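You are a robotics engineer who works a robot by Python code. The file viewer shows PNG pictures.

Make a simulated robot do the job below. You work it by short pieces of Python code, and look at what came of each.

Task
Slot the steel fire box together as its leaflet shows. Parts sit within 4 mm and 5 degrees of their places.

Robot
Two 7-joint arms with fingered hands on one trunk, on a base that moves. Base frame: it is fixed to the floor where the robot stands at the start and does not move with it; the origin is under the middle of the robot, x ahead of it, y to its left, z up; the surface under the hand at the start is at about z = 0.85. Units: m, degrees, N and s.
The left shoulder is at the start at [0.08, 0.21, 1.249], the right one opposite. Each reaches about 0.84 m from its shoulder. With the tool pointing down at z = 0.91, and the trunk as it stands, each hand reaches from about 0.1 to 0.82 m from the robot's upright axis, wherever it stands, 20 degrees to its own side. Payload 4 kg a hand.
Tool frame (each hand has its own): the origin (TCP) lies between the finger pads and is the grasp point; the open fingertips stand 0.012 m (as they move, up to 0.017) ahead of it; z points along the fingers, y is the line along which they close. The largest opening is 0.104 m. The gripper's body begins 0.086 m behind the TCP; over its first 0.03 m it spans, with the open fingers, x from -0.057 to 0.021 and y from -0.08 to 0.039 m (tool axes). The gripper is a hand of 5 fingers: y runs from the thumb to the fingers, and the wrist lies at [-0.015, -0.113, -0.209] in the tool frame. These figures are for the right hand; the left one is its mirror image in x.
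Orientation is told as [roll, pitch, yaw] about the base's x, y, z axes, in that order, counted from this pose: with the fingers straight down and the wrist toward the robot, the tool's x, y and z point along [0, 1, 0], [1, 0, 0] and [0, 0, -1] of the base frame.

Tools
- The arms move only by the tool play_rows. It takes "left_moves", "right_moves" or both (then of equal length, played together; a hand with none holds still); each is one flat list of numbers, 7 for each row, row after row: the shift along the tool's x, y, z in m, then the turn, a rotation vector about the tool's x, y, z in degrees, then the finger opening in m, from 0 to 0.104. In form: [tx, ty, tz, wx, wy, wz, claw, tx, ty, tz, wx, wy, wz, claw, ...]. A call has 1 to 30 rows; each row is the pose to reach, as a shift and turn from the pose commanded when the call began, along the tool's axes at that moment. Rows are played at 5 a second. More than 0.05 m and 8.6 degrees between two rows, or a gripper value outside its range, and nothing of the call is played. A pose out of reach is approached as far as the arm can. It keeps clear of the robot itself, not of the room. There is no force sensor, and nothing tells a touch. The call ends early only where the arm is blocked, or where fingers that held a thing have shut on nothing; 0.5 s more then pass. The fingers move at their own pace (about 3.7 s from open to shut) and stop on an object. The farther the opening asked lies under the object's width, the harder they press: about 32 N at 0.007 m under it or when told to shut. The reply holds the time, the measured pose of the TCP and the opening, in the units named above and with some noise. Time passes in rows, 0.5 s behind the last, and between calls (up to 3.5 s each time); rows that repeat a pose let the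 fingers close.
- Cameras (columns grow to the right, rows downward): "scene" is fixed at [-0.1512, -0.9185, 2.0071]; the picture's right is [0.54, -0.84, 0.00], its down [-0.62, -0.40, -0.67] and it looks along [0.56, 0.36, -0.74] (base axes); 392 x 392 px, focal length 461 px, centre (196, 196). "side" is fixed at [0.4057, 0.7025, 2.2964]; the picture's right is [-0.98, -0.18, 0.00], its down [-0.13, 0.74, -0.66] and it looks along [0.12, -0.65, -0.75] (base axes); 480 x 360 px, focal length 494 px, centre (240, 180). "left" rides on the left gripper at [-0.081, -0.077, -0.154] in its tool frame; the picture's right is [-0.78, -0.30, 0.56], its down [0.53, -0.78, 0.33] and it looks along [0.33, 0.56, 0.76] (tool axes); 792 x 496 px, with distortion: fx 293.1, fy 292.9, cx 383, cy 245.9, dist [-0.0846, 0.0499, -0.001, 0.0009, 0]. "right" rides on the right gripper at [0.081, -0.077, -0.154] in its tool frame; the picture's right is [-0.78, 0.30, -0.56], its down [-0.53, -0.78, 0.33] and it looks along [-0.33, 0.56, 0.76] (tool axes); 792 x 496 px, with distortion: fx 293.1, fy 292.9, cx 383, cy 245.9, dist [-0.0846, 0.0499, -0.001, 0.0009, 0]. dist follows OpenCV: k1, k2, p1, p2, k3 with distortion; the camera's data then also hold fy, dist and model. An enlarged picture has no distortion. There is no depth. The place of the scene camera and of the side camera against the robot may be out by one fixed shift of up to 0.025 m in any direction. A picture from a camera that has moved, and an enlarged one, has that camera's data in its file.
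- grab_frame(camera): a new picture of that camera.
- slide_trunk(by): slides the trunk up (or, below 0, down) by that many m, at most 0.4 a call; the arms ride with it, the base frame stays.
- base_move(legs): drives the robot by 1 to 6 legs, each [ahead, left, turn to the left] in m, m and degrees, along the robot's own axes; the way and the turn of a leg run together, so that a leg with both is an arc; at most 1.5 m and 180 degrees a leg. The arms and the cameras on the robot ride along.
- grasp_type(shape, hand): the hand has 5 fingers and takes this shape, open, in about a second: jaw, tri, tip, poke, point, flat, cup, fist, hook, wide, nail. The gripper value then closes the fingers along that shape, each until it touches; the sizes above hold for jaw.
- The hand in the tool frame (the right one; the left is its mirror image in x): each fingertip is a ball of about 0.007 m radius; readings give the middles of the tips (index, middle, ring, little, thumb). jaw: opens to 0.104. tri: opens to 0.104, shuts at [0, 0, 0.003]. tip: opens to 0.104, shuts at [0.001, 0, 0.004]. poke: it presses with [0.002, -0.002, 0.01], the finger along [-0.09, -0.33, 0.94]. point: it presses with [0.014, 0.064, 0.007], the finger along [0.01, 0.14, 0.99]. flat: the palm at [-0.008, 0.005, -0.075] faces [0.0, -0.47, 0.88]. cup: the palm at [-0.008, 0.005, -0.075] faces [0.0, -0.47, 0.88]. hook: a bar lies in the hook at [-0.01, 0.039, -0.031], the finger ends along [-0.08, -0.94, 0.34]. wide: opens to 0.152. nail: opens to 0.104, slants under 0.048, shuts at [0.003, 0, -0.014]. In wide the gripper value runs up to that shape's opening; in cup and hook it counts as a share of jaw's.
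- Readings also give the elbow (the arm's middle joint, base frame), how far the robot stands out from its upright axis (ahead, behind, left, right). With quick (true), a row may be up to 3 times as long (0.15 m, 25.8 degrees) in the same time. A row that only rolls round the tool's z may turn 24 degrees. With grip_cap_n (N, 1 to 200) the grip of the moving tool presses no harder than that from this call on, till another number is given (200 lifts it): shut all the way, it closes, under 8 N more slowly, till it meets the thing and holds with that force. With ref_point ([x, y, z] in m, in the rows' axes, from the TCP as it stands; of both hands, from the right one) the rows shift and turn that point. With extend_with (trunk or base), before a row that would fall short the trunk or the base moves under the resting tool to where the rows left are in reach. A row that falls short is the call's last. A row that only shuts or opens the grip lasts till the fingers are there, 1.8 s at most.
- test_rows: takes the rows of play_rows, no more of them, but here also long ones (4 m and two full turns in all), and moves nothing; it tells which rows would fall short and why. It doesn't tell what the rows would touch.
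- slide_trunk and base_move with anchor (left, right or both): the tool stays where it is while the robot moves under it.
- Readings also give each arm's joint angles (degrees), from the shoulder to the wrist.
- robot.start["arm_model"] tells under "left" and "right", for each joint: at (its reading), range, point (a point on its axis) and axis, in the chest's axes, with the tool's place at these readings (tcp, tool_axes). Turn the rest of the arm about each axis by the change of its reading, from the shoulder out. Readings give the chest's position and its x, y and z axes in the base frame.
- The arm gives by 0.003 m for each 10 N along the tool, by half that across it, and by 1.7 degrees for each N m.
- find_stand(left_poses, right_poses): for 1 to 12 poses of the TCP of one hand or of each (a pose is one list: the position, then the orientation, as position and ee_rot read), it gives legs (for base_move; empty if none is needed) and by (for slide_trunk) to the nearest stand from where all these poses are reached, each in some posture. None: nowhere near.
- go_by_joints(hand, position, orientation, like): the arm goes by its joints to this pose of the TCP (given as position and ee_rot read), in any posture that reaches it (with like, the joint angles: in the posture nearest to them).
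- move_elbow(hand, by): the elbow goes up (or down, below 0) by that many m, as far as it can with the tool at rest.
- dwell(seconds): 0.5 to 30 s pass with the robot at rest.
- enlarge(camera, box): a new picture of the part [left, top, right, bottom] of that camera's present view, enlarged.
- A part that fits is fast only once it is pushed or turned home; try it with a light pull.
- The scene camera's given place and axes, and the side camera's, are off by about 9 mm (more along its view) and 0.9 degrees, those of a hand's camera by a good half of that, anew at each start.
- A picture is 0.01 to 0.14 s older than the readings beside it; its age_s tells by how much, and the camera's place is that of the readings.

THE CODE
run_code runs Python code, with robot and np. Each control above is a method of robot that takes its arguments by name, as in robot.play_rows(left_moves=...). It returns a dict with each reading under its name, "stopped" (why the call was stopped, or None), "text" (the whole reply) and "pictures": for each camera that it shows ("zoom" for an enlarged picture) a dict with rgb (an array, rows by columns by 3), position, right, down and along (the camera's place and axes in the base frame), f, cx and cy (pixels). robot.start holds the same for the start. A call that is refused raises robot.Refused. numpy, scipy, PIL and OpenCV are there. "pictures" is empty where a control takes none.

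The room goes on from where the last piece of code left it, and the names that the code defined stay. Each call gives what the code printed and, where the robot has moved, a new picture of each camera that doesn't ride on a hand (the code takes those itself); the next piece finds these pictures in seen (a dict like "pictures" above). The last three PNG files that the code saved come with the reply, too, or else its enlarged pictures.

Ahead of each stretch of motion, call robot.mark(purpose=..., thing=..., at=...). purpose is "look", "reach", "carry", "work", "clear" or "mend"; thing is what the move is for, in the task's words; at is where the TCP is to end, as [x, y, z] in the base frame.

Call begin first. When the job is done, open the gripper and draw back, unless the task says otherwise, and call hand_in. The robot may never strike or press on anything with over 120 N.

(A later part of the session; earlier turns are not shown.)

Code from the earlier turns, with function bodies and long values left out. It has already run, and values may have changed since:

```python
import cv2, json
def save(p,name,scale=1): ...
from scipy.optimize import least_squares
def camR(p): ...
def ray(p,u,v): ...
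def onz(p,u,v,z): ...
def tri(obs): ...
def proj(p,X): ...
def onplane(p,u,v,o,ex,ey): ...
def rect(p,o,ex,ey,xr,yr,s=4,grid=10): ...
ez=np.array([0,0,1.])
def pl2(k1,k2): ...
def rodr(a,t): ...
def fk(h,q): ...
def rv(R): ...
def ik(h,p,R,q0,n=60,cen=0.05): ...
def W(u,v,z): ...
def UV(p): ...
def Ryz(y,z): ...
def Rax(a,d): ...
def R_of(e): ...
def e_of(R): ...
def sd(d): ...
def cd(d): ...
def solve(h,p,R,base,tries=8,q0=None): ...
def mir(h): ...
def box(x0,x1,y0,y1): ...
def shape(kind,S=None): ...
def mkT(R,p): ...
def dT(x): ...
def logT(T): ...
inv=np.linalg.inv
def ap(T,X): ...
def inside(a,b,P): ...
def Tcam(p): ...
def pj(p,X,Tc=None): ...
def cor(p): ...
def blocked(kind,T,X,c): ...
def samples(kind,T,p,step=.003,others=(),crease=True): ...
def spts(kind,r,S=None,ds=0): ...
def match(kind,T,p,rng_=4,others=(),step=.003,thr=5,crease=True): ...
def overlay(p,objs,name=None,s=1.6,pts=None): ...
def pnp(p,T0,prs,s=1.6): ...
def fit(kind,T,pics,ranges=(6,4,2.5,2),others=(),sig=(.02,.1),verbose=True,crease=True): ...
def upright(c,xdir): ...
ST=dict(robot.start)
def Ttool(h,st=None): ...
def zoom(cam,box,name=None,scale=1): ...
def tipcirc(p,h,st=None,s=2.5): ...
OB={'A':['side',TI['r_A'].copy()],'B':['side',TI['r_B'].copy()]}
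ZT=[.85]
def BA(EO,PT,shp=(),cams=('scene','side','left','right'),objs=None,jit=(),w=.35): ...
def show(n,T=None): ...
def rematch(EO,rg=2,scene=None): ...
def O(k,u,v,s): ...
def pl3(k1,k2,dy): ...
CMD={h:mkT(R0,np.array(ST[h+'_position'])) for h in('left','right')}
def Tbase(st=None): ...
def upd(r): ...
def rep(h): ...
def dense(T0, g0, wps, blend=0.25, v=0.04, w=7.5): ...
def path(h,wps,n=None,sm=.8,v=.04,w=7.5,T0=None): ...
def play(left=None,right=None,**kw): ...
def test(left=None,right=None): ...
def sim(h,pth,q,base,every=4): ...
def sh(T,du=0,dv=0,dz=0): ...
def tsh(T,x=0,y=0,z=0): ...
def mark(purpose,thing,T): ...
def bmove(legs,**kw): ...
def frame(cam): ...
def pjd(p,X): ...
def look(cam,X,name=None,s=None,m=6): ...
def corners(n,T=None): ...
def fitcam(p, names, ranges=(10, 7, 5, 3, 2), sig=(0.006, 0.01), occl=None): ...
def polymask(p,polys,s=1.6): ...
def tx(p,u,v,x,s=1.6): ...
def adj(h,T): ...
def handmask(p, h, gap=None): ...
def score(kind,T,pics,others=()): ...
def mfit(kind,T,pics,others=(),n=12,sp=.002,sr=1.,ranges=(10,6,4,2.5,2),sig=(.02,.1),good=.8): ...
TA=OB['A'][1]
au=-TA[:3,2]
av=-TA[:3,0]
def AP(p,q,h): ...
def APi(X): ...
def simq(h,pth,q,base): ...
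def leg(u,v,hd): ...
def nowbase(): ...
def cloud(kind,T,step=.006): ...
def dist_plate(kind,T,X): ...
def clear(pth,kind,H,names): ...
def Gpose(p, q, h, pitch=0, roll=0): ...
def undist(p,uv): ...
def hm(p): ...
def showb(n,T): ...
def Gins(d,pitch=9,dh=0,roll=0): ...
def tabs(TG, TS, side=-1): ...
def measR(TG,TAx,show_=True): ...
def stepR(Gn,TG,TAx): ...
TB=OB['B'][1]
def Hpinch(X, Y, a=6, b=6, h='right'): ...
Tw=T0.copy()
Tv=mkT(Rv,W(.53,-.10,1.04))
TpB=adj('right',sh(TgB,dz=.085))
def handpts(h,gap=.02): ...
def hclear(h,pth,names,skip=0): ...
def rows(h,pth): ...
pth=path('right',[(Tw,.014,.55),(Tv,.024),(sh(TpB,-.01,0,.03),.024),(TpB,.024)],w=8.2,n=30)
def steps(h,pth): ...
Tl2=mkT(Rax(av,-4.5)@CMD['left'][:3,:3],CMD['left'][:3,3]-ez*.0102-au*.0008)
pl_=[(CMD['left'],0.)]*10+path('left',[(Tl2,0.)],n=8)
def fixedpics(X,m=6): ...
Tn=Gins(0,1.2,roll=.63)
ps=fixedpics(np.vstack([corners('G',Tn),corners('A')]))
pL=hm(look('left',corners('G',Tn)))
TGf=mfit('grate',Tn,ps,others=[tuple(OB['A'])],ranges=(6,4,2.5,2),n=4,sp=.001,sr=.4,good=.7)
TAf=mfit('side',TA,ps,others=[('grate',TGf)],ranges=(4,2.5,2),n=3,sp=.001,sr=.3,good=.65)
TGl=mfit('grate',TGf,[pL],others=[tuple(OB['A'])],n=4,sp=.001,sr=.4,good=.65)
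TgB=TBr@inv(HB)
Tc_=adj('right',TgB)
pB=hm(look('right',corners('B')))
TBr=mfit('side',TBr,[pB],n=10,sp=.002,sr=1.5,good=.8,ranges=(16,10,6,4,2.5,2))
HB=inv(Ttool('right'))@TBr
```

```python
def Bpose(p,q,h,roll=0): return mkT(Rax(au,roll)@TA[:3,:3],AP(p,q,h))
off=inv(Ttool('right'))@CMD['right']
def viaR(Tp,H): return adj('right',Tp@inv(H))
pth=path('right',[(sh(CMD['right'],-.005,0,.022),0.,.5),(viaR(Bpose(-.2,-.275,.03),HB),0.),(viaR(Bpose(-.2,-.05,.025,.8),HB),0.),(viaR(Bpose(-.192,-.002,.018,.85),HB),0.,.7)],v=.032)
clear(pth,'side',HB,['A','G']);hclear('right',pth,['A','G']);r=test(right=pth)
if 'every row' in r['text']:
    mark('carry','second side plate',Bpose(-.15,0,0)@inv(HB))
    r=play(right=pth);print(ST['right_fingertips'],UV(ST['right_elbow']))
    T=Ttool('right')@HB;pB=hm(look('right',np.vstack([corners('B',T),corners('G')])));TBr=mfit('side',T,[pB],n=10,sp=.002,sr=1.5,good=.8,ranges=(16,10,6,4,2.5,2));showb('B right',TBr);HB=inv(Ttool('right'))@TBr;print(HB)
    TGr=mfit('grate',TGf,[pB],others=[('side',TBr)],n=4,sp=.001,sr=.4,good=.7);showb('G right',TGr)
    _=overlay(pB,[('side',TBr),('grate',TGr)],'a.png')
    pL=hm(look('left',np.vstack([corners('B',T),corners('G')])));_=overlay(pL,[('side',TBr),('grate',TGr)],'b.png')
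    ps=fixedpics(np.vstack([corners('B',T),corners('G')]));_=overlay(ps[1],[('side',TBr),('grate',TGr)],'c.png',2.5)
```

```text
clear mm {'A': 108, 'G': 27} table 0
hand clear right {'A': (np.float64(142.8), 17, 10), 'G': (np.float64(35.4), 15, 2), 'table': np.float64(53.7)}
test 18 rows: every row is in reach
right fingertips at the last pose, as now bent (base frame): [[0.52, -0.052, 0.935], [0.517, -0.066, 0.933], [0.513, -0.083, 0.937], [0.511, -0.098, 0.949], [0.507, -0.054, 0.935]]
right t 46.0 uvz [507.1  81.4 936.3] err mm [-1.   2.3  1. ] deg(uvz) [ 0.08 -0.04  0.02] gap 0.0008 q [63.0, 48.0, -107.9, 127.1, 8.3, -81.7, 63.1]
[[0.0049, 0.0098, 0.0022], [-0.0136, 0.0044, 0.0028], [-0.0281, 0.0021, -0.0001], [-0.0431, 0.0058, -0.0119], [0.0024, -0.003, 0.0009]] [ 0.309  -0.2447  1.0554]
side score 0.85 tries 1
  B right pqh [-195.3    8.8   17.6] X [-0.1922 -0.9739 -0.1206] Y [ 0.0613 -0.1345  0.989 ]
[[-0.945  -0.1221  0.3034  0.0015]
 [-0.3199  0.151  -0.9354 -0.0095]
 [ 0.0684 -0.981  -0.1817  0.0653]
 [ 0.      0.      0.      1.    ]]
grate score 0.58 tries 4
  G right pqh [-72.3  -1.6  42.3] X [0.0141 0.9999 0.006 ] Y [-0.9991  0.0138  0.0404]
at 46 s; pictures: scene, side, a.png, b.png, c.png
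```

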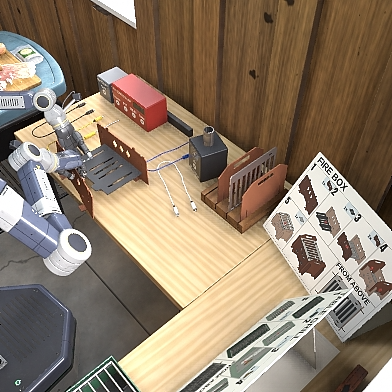

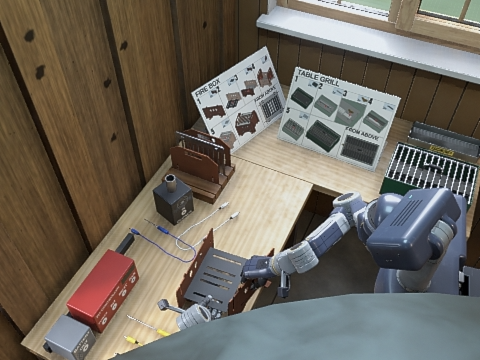

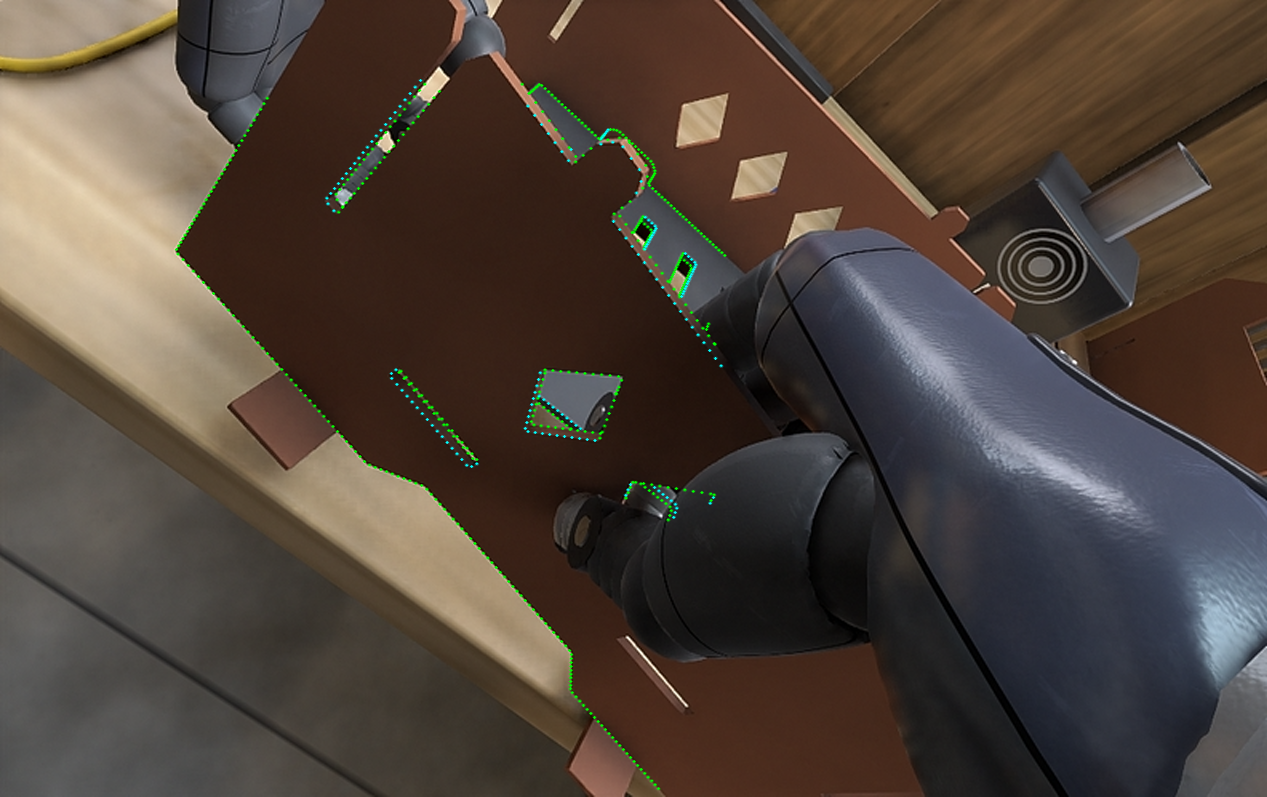

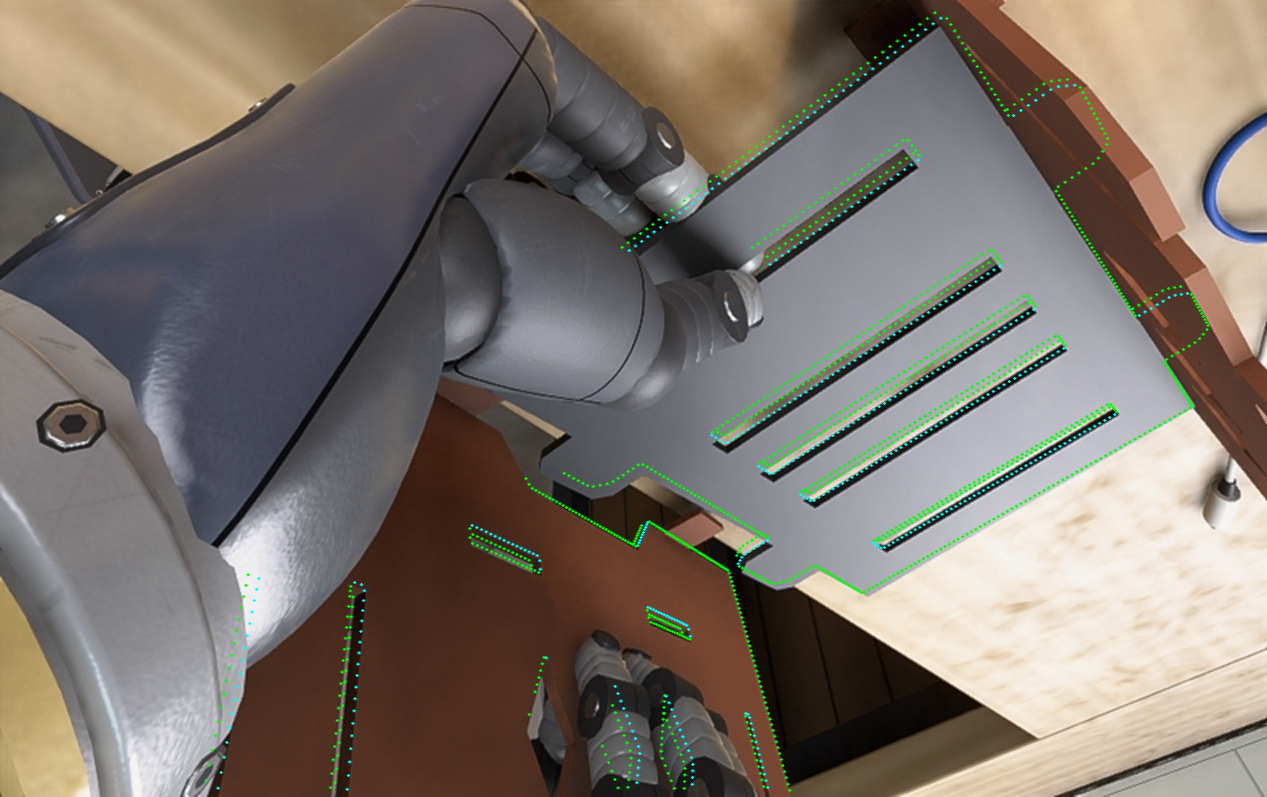

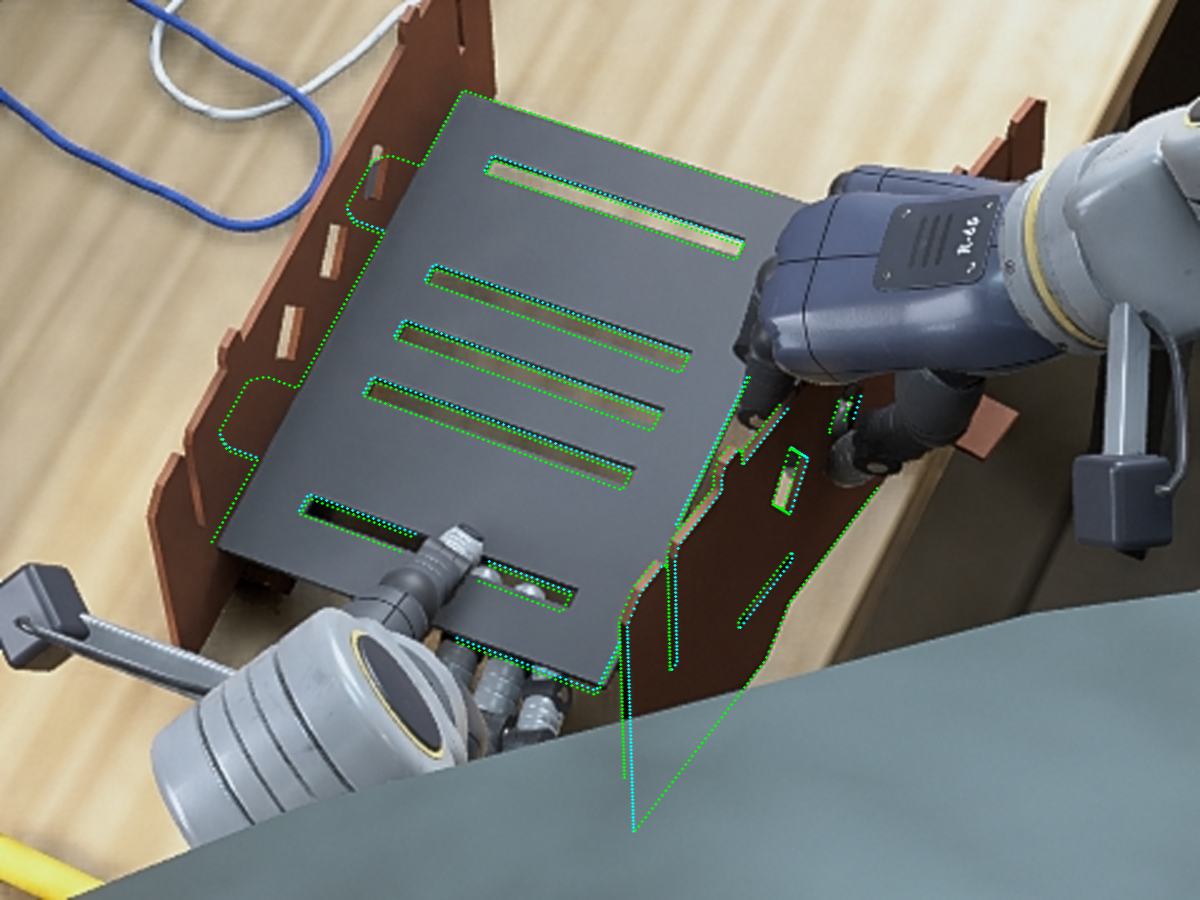

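```python
_hm0=handmask
def flangemask(p,h):
    T=Ttool(h);sx=1 if h=='right' else -1;a=np.array([0,.605,.796]);b=np.array([0,.796,-.605]);t=np.linspace(0,6.28,60)[:,None];w=np.array([-.015*sx,-.113,-.209])
    P=np.vstack([w+a*d+.037*(np.cos(t)*[1,0,0]+np.sin(t)*b) for d in np.linspace(.05,.108,12)]);Y=ap(inv(Tcam(p))@T,P);Y=Y[Y[:,2]>.005]
    if len(Y)>3:
        m=np.zeros(p['rgb'].shape[:2],np.uint8);uv=np.c_[p['cx']+p['f']*Y[:,0]/Y[:,2],p['cy']+p['f']*Y[:,1]/Y[:,2]];cv2.fillConvexPoly(m,cv2.convexHull(np.clip(uv,-2e4,2e4).astype(np.int32)),1);p['mask']=(m>0)|p.get('mask',False)
def handmask(p,h):
    T=Ttool(h);sx=1 if h=='right' else -1;tp=np.array(ST[h+'_fingertips'])*[sx,1,1];th=tp[4]
    caps=[((0,-.033,-.095),(0,-.03+th[1]*.3,-.056),.0185),((0,-.03+th[1]*.3,-.056),(0,th[1]*.8-.013,-.018),.0125),((0,th[1]*.8-.013,-.018),th,.011)]
    for x in(.008,-.015,-.04): caps.append(((x,.022,-.078),(x*.6-.006,-.045,-.125),.021))
    if p['cam']!=h: caps+=[((-.015,-.06,-.14),(-.015,-.113,-.209),.055),((.081,-.08,-.16),(.04,-.09,-.18),.025)]
    m=np.zeros(p['rgb'].shape[:2],np.uint8);Ti=inv(Tcam(p))@T;S=np.random.default_rng(1).normal(size=(150,3));S/=np.linalg.norm(S,axis=1)[:,None]
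    caps=[(np.array(a)*[sx,1,1],np.array(b)*[sx,1,1],r_) for a,b,r_ in caps]
    if p['cam'] in('scene','side'): caps.append((np.array([-.015*sx,-.113,-.209]),ap(inv(T),np.array(ST[h+'_elbow'])),.052))
    for a,b,r_ in caps:
        Y=ap(Ti,np.vstack([a+r_*S,b+r_*S]));Y=Y[Y[:,2]>.01]
        if len(Y)<3: continue
        uv=np.c_[p['cx']+p['f']*Y[:,0]/Y[:,2],p['cy']+p['f']*Y[:,1]/Y[:,2]];cv2.fillConvexPoly(m,cv2.convexHull(np.clip(uv,-2e4,2e4).astype(np.int32)),1)
    p['mask']=(m>0)|p.get('mask',False);flangemask(p,h);return p
def joint(names,pics,ranges=(6,4,3,2,2),occl=(),stand=(),verbose=True):
    cams=sorted({p['cam'] for p in pics});J={c:np.zeros(6) for c in cams};T0={n:OB[n][1].copy() for n in names}
    for p in pics: p.pop('jit',None)
    C0=[Tcam(p) for p in pics];rob=lambda r,c:np.sign(r)*c*np.sqrt(np.log1p((r/c)**2))
    for rg in ranges:
        M=[]
        for p,c0 in zip(pics,C0):
            g=rg if p['cam'] in('left','right') else max(1.5,rg/2)
            for n in names:
                m=match(*OB[n],p,g,[tuple(OB[k]) for k in list(names)+list(occl) if k!=n])
                if m and len(m['r'])>5: M.append((p,c0,n,m,spts(OB[n][0],m['r']),max(.4,g/4)))
        def un(x): return {n:OB[n][1]@dT(x[6*i:6*i+6]) for i,n in enumerate(names)},{c:J[c]+x[6*(len(names)+i):6*(len(names)+i)+6] for i,c in enumerate(cams)}
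        def f(x):
            T,Jn=un(x);D={c:dT(Jn[c]) for c in cams}
            o=[.4*rob(((pj(p,ap(T[n],X),c0@D[p['cam']])-m['uv'])*m['n']).sum(1),c) for p,c0,n,m,X,c in M]
            o+=[np.r_[Jn[c][:3]/.001,Jn[c][3:]/np.radians(.15 if c in('left','right') else .04)] for c in cams]
            o+=[logT(inv(T0[n])@T[n])/[.01,.01,.01,.05,.05,.05] for n in names]
            o+=[np.r_[T[n][:2,1]/.001,(T[n][2,3]-ZT[0])/.0002] for n in stand];return np.concatenate(o)
        r=least_squares(f,np.zeros(6*(len(names)+len(cams))),x_scale=.001,max_nfev=15);T,J=un(r.x)
        for n in names: OB[n][1]=T[n]
        for p in pics: p['jit']=dT(J[p['cam']])
    if verbose:
        print(' '.join(f"{p['cam']}/{n}:{np.exp(-(m['off']/.5)**2).sum():.0f}/{m['tot']}" for p,c0,n,m,X,c in M))
        print({c:((J[c][:3]*1000).round(1).tolist(),np.degrees(J[c][3:]).round(2).tolist()) for c in cams})
        for n in names: showb(n,OB[n][1])
OB['B'][1]=TBr;OB['G'][1]=TGf;OB['A'][1]=TAf
def Bon(d,tilt=0):
    # side B square to the grate, its slots on the tabs' axis, d short of home
    TG=OB['G'][1];R=Rax(TG[:3,0],tilt)@np.array([-TG[:3,0],TG[:3,2],TG[:3,1]]).T;return mkT(R,ap(TG,[0,.075+d,0])-R[:,1]*.0395)
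def measB(pics_out=True):
    global HB
    T=Ttool('right')@HB;pB=hm(look('right',corners('B',T)));T=mfit('side',T,[pB],n=8,sp=.001,sr=1,good=.78,ranges=(16,10,6,4,2.5,2),others=[tuple(OB['G'])]);H=inv(Ttool('right'))@T;print('in-hand change',np.degrees(logT(inv(HB)@H)[3:]).round(2));HB=H;OB['B'][1]=T
    X=np.vstack([corners(n) for n in'ABG']);pL=hm(look('left',np.vstack([corners('B'),corners('G')])))
    pL2=hm(look('left',np.vstack([ap(T,[[x,y,0] for x in(-.07,.13) for y in(0.,.07)]),ap(OB['G'][1],[[x,.04,0] for x in(-.1,.08)])])))
    ps=fixedpics(X);joint(['A','G','B'],[pB,pL,pL2]+ps);print(tabs(OB['G'][1],OB['B'][1],1).T)
    sc=[tuple(OB[n]) for n in'ABG'];overlay(pL2,sc,'a.png');overlay(pB,sc,'b.png');overlay(ps[0],sc,'c.png',2.5)
T1=Bon(.028)@inv(TBr)@CMD['right'];pth=path('right',[(T1,0.)],v=.01,w=3);clear(pth,'side',HB@inv(np.eye(4)),['G']);hclear('right',pth,['G'])
mark('carry','second side plate',T1)
r=play(right=pth);measB()
```

```text
clear mm {'G': 12} table 1
hand clear right {'G': (np.float64(23.9), 6, 1), 'table': np.float64(60.6)}
right t 47.9 uvz [521.4  79.7 926.2] err mm [-2.   1.7  0.9] deg(uvz) [ 0.16 -0.1  -0.06] gap 0.0007 q [61.9, 53.1, -109.2, 124.0, 10.8, -74.5, 54.5]
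side score 0.82 tries 1
in-hand change [1.49 1.73 0.13]
right/A:141/217 right/G:9/85 right/B:295/363 left/A:122/258 left/G:152/690 left/B:88/219 left/G:86/402 left/B:63/182 scene/A:415/518 scene/G:308/636 scene/B:266/369 side/A:302/469 side/G:456/678 side/B:151/358
{'left': ([0.6, 0.7, 0.8], [0.13, -0.13, 0.14]), 'right': ([0.5, -0.4, -0.3], [0.03, 0.03, -0.03]), 'scene': ([-0.3, -0.2, 0.6], [-0.01, -0.02, -0.01]), 'side': ([0.0, 0.5, -0.3], [-0.02, 0.0, 0.0])}
  A pqh [ 0.5 -0.2 -0.1] X [-0.0019 -1.     -0.0008] Y [-0.0007 -0.0008  1.    ]
  G pqh [-73.4  -1.4  42.2] X [0.0025 1.     0.0047] Y [-0.9988  0.0023  0.0482]
  B pqh [-177.2   -1.6    7.8] X [ 0.0247 -0.9996 -0.0129] Y [ 0.0136 -0.0127  0.9998]
[[-61.59 -39.59  38.37  60.37]
 [ 38.48  38.65  39.27  39.44]
 [-15.   -14.4  -12.26 -11.66]]
at 48 s; pictures: scene, side, a.png, b.png, c.png
```

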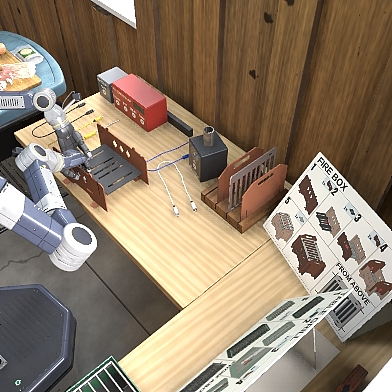

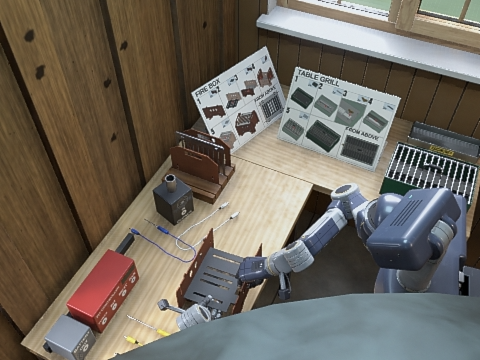

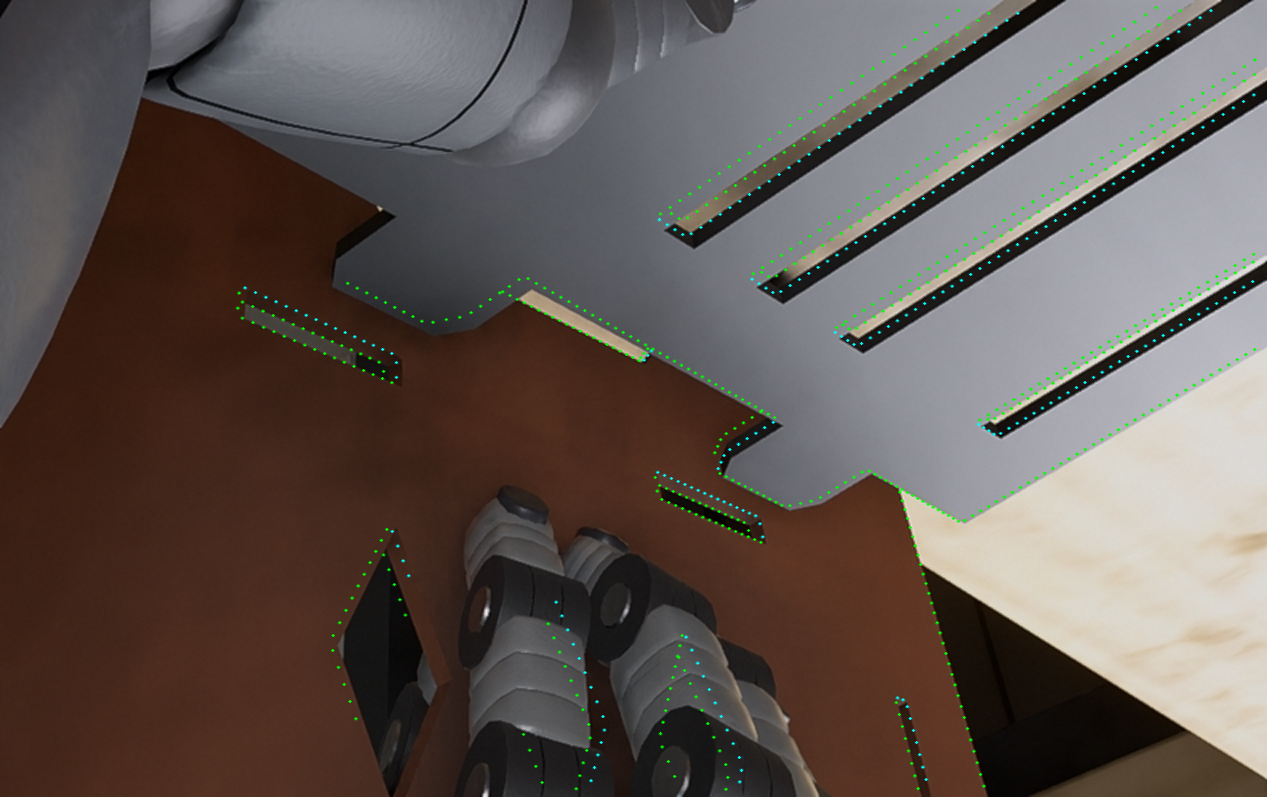

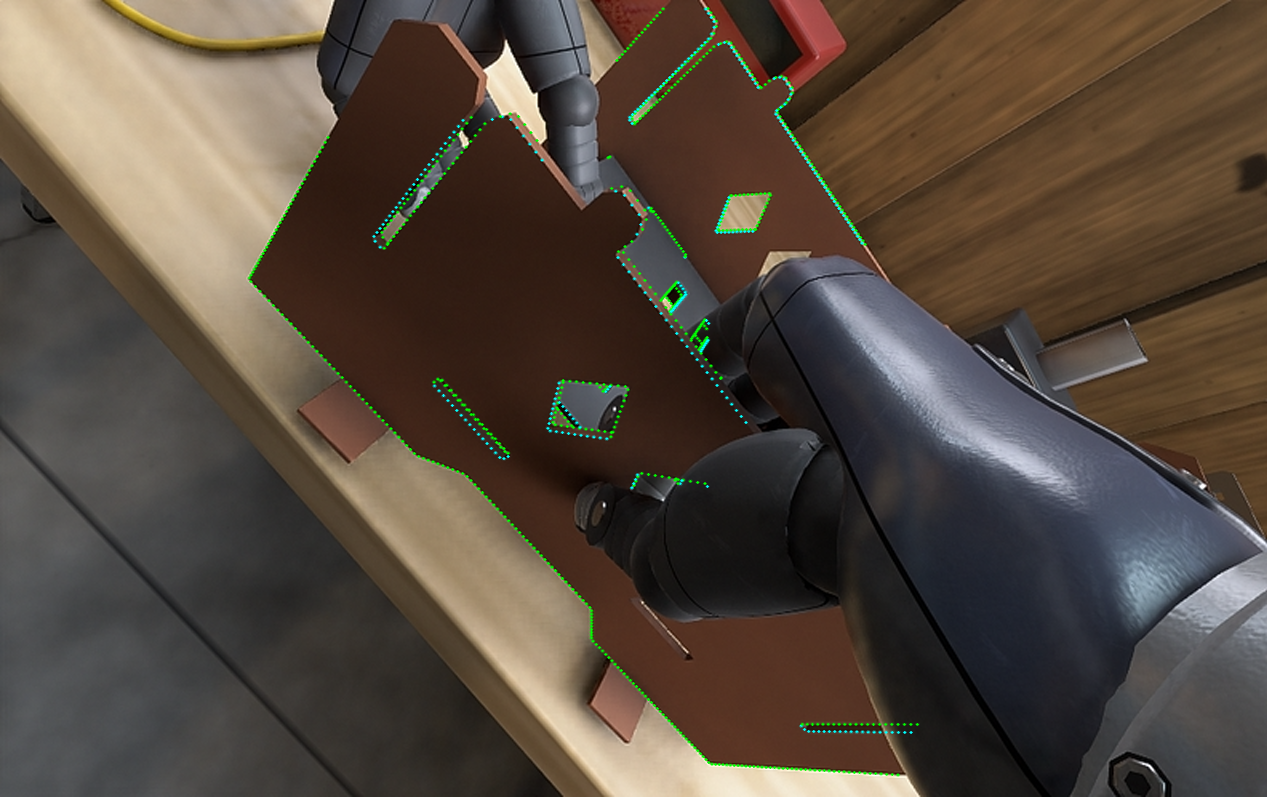

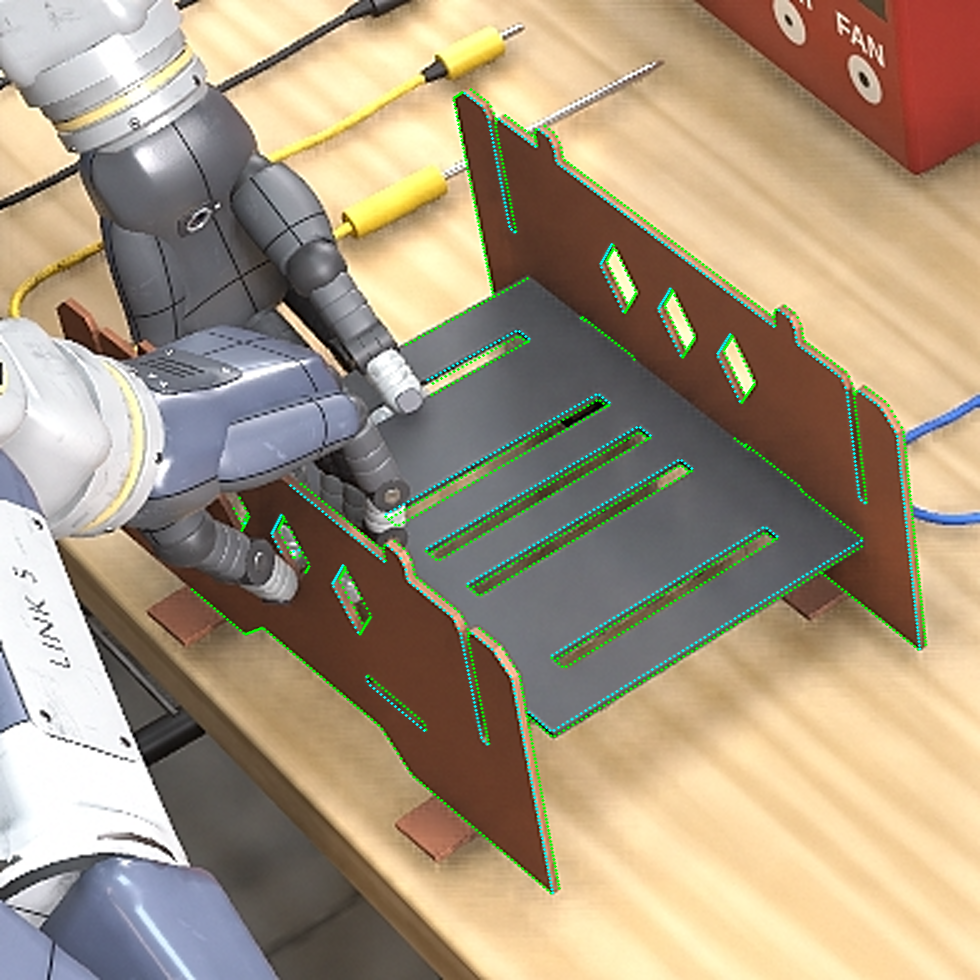

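```python
HGL=[None]
def measB():
    global HB,TGl
    T=Ttool('right')@HB;pB=hm(look('right',corners('B',T)));T=mfit('side',T,[pB],n=8,sp=.001,sr=1,good=.78,ranges=(16,10,6,4,2.5,2),others=[tuple(OB['G'])]);H=inv(Ttool('right'))@T;print('in-hand change',np.degrees(logT(inv(HB)@H)[3:]).round(2));HB=H;OB['B'][1]=T
    X=np.vstack([corners(n) for n in'ABG']);pL=hm(look('left',np.vstack([corners('B'),corners('G')])))
    pL2=hm(look('left',np.vstack([ap(T,[[x,y,0] for x in(-.07,.13) for y in(0.,.07)]),ap(OB['G'][1],[[x,.04,0] for x in(-.1,.08)])])))
    TGl=mfit('grate',TGl if HGL[0] is None else Ttool('left')@HGL[0],[pL,pL2],others=[tuple(OB['A']),tuple(OB['B'])],n=6,sp=.001,sr=.4,good=.7);HGL[0]=inv(Ttool('left'))@TGl;OB['G'][1]=TGl;showb('G left',TGl)
    ps=fixedpics(X);joint(['A','G','B'],[pB,pL,pL2]+ps,ranges=(4,3,2,2));print(tabs(OB['G'][1],OB['B'][1],1).T)
    sc=[tuple(OB[n]) for n in'ABG'];overlay(pL2,sc,'a.png');overlay(pB,sc,'b.png');overlay(ps[0],sc,'c.png',2.5)
measB()
```

```text
side score 0.82 tries 1
in-hand change [ 0.01 -0.   -0.01]
grate score 0.71 tries 1
  G left pqh [-73.2  -2.7  44.1] X [-0.0011  0.9999  0.0148] Y [-0.9989 -0.0017  0.0463]
right/A:148/210 right/G:48/86 right/B:296/363 left/A:196/259 left/G:478/691 left/B:103/217 left/G:305/411 left/B:87/179 scene/A:420/517 scene/G:535/637 scene/B:285/368 side/A:369/467 side/G:536/677 side/B:175/356
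{'left': ([-0.4, -0.4, 0.6], [-0.01, -0.04, 0.02]), 'right': ([0.8, -0.4, -0.2], [0.0, 0.09, 0.0]), 'scene': ([-0.1, 0.0, -0.0], [0.0, -0.01, -0.0]), 'side': ([0.1, -0.0, 0.0], [0.0, 0.0, 0.0])}
  A pqh [ 0.7 -0.8  0.2] X [-0.0018 -1.     -0.0006] Y [-0.0012 -0.0007  1.    ]
  G pqh [-73.5  -2.4  43.3] X [0.0001 0.9999 0.0151] Y [-0.9989 -0.0006  0.0473]
  B pqh [-177.   -2.    8.] X [ 0.0235 -0.9996 -0.013 ] Y [ 0.013  -0.0127  0.9998]
[[-60.73 -38.74  39.24  61.24]
 [ 39.88  39.83  39.63  39.58]
 [-14.49 -13.97 -12.13 -11.61]]
at 48 s; pictures: a.png, b.png, c.png
```

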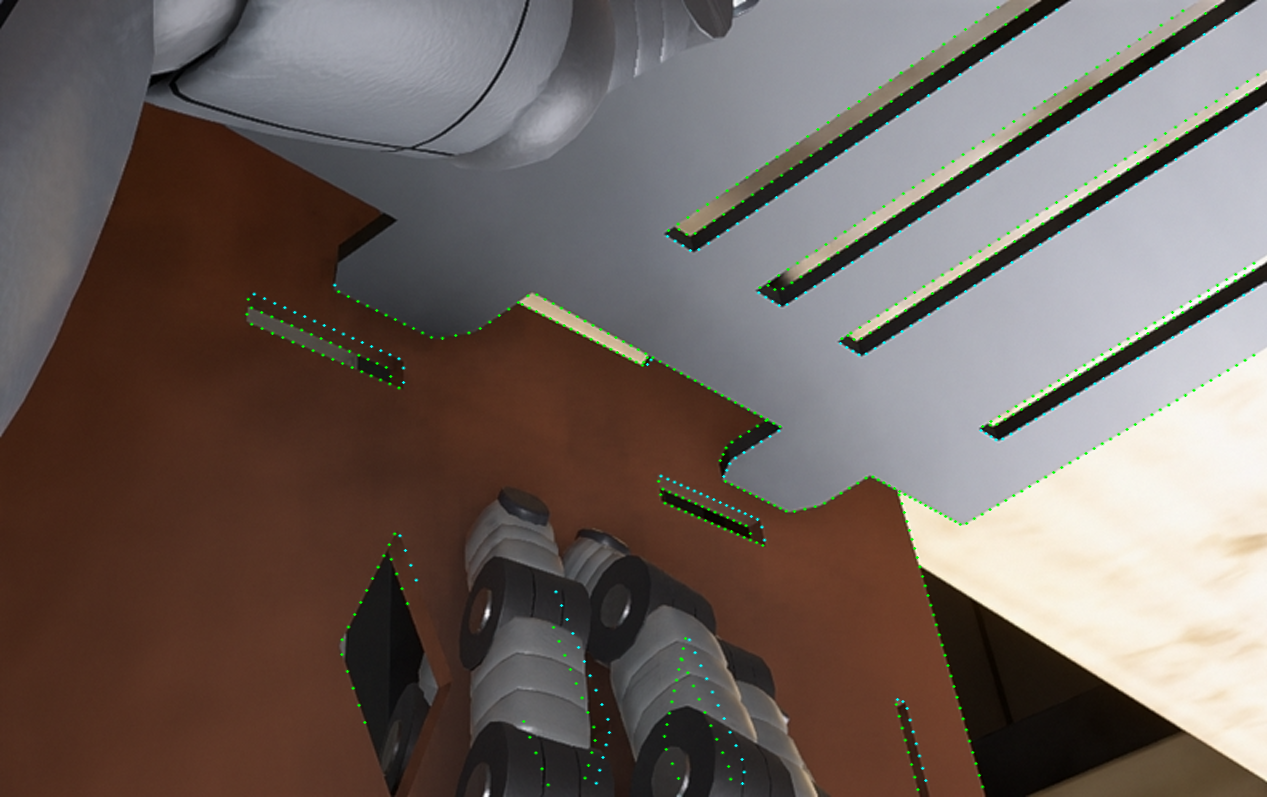

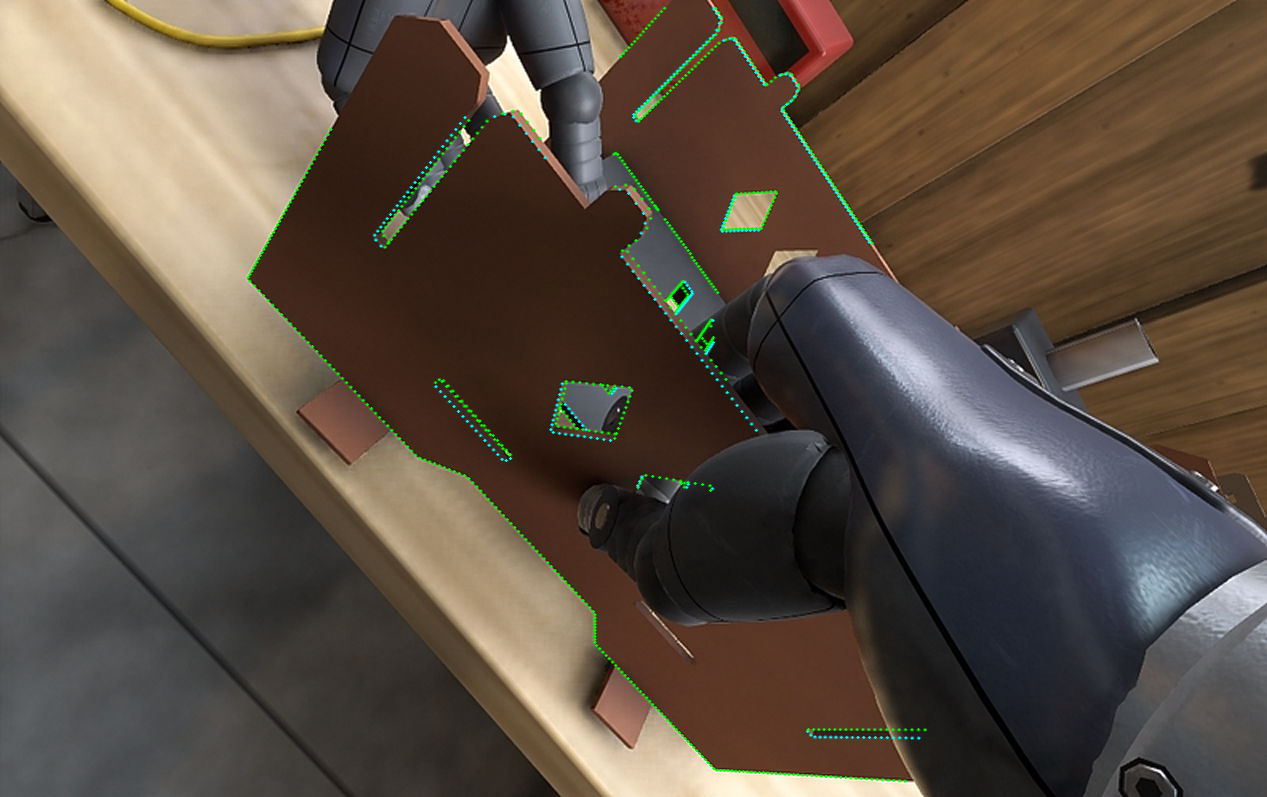

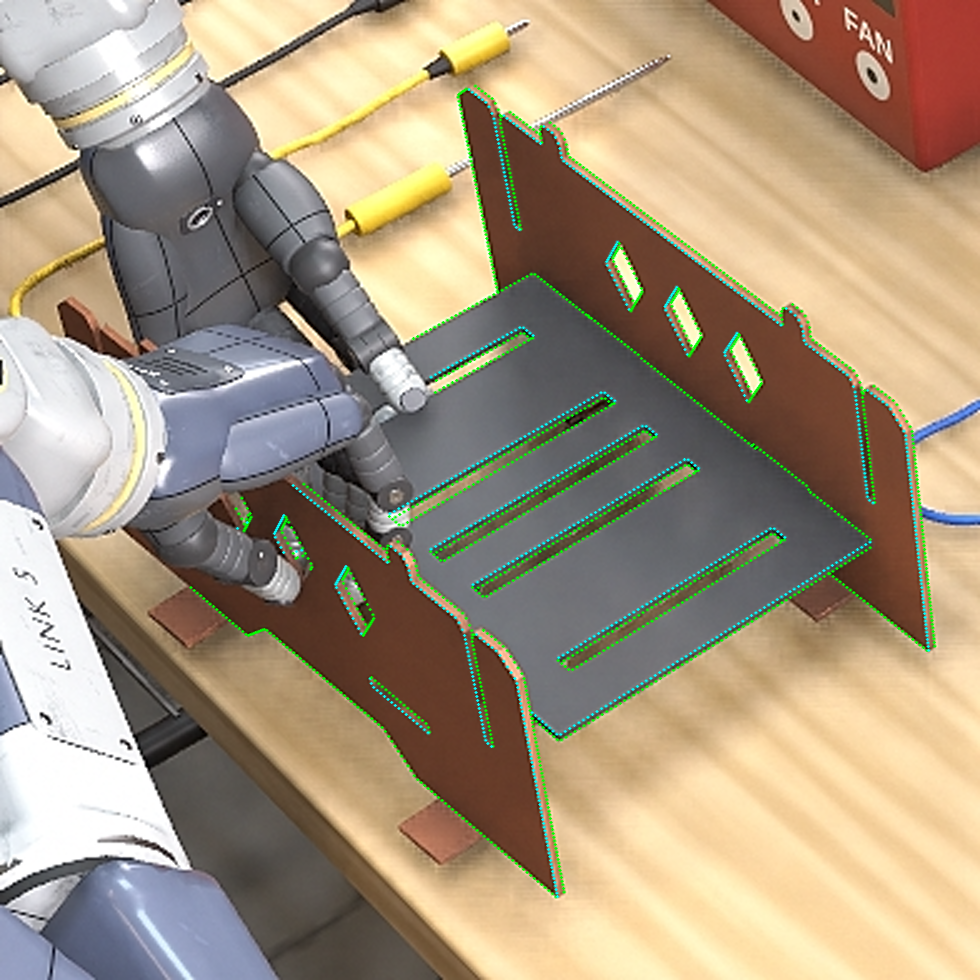

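```python
def stepB(d,tilt=-2.): return Bon(d,tilt)@inv(OB['B'][1])@CMD['right']
T1=stepB(.0185);mark('carry','second side plate',T1)
r=play(right=path('right',[(T1,0.)],n=4));measB()
```

```text
right t 49.2 uvz [532.7  79.9 927.7] err mm [-0.4  1.3  2.1] deg(uvz) [0.11 0.24 0.21] gap 0.0016 q [60.3, 53.5, -106.9, 122.2, 12.3, -74.7, 54.9]
side score 0.79 tries 1
in-hand change [ 1.73  0.62 -0.5 ]
grate score 0.71 tries 1
  G left pqh [-73.2  -2.7  44.2] X [-0.0001  0.9999  0.015 ] Y [-0.9989 -0.0008  0.0464]
right/A:136/206 right/G:43/94 right/B:281/357 left/A:193/271 left/G:483/691 left/B:74/187 left/G:300/407 left/B:51/127 scene/A:421/515 scene/G:510/631 scene/B:277/359 side/A:360/465 side/G:497/639 side/B:154/341
{'left': ([0.2, -0.3, 0.1], [-0.05, -0.08, 0.04]), 'right': ([-0.3, 0.5, -0.6], [-0.02, 0.08, 0.06]), 'scene': ([0.1, -0.4, 0.2], [0.01, -0.01, -0.01]), 'side': ([-0.0, -0.2, 0.1], [0.01, 0.0, 0.0])}
  A pqh [ 1. -1.  1.] X [-0.0022 -1.      0.0009] Y [-0.0008  0.0008  1.    ]
  G pqh [-73.2  -2.5  44. ] X [0.001  0.9999 0.0151] Y [-0.9989  0.0003  0.0474]
  B pqh [-165.3   -1.9    8.8] X [ 0.0148 -0.9996 -0.0249] Y [-0.0119 -0.0251  0.9996]
[[-61.38 -39.38  38.61  60.6 ]
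 [ 38.87  39.09  39.87  40.09]
 [ -3.58  -3.23  -2.    -1.66]]
at 49 s; pictures: scene, side, a.png, b.png, c.png
```

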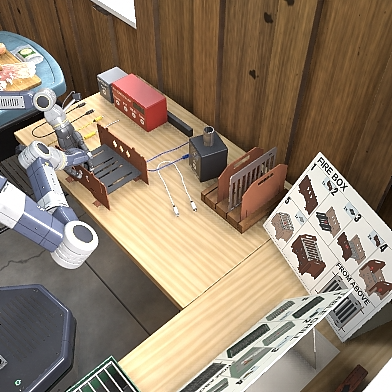

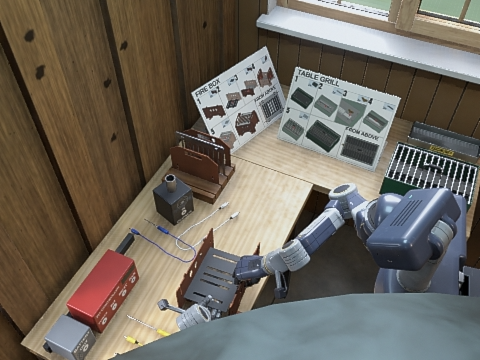

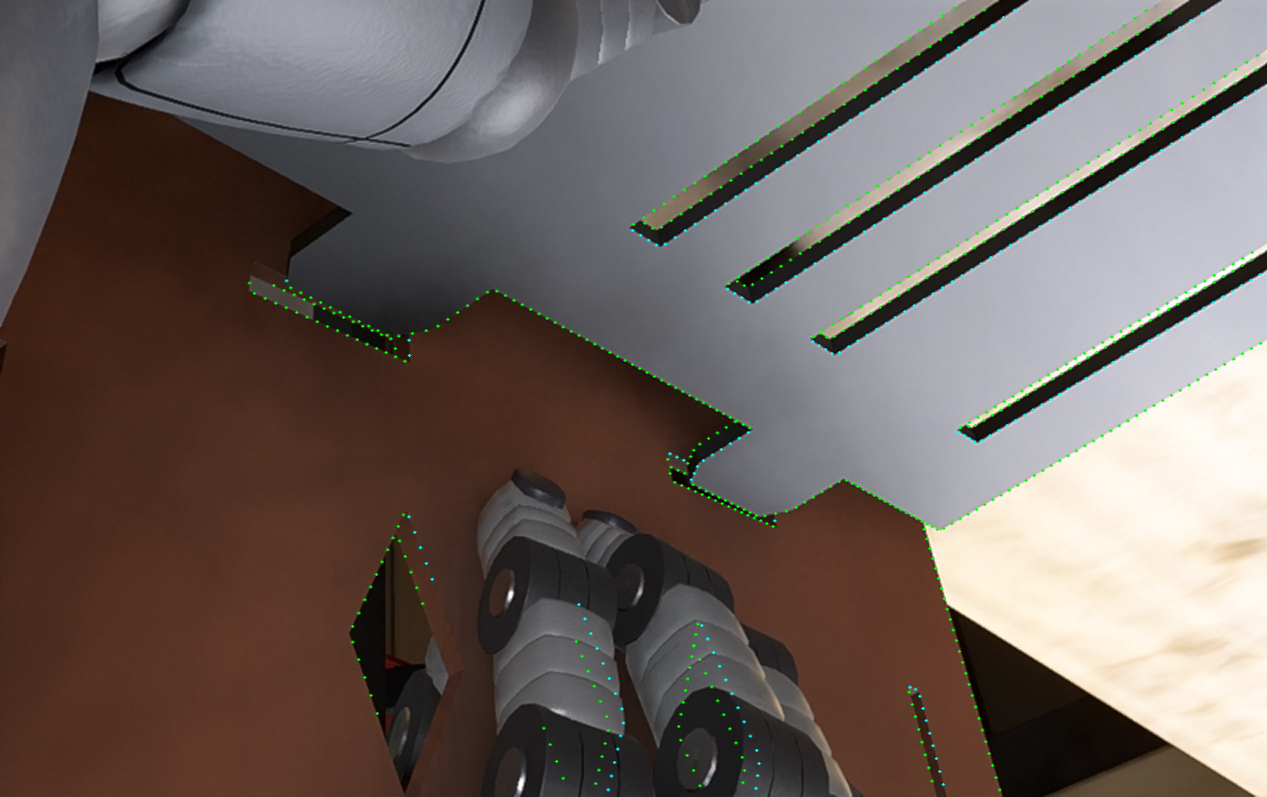

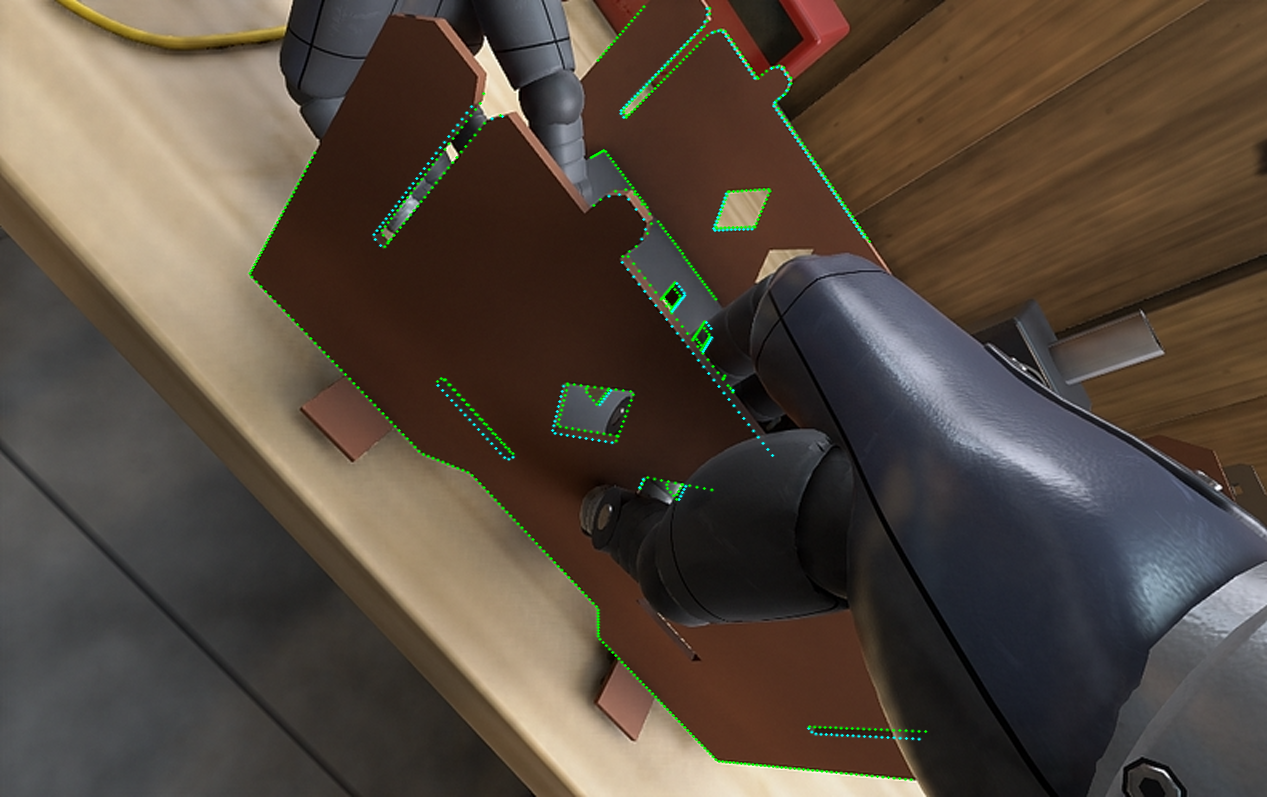

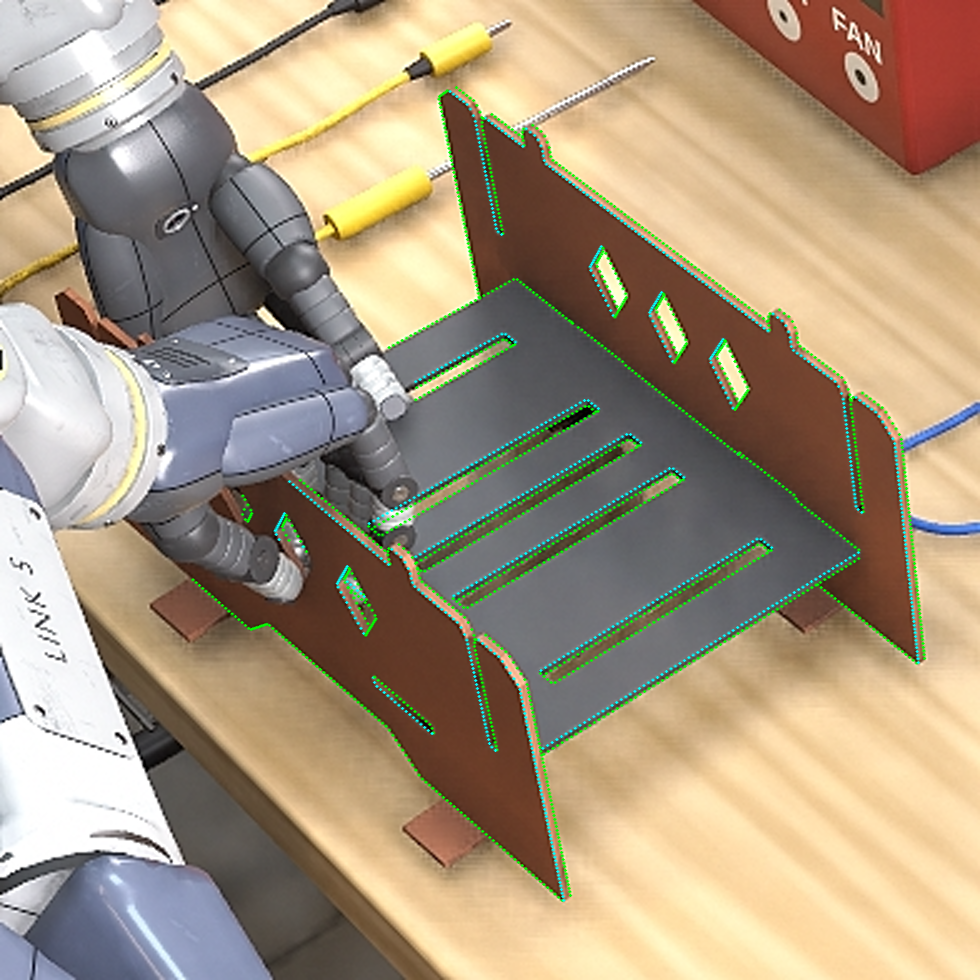

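```python
T1=stepB(.008,-3);mark('work','second side plate',T1)
r=play(right=[(stepB(.017,-3),0.),(stepB(.014,-3),0.),(stepB(.0105,-3),0.),(T1,0.)]);measB()
```

```text
right t 50.4 uvz [542.   81.7 927.3] err mm [-0.9  2.   2.1] deg(uvz) [ 0.04 -0.07  0.14] gap 0.0014 q [57.9, 53.3, -104.6, 120.2, 13.0, -75.8, 54.6]
side score 0.83 tries 1
in-hand change [ 0.23  0.71 -0.38]
grate score 0.69 tries 6
  G left pqh [-73.   -2.5  44.5] X [0.0009 0.9999 0.015 ] Y [-0.9987  0.0002  0.05  ]
right/A:136/193 right/G:63/109 right/B:271/338 left/A:219/295 left/G:444/665 left/B:114/204 left/G:288/406 left/B:57/122 scene/A:409/517 scene/G:494/592 scene/B:280/355 side/A:370/467 side/G:462/576 side/B:179/327
{'left': ([0.1, -0.5, 0.3], [0.02, -0.05, 0.0]), 'right': ([-0.1, 0.2, -0.8], [-0.09, 0.07, -0.02]), 'scene': ([0.2, -0.1, 0.0], [0.01, 0.0, -0.01]), 'side': ([-0.1, -0.2, 0.2], [0.01, -0.0, 0.0])}
  A pqh [ 1.3 -0.8  0.5] X [-0.0015 -1.     -0.0011] Y [-0.0015 -0.0011  1.    ]
  G pqh [-72.9  -2.4  43.8] X [0.0013 0.9999 0.0153] Y [-0.9987  0.0005  0.0504]
  B pqh [-155.1   -1.7    8.2] X [ 0.01   -0.9998 -0.017 ] Y [-0.0123 -0.0172  0.9998]
[[-61.07 -39.07  38.92  60.92]
 [ 40.18  40.22  40.36  40.41]
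 [  6.46   6.71   7.6    7.85]]
at 50 s; pictures: scene, side, a.png, b.png, c.png
```

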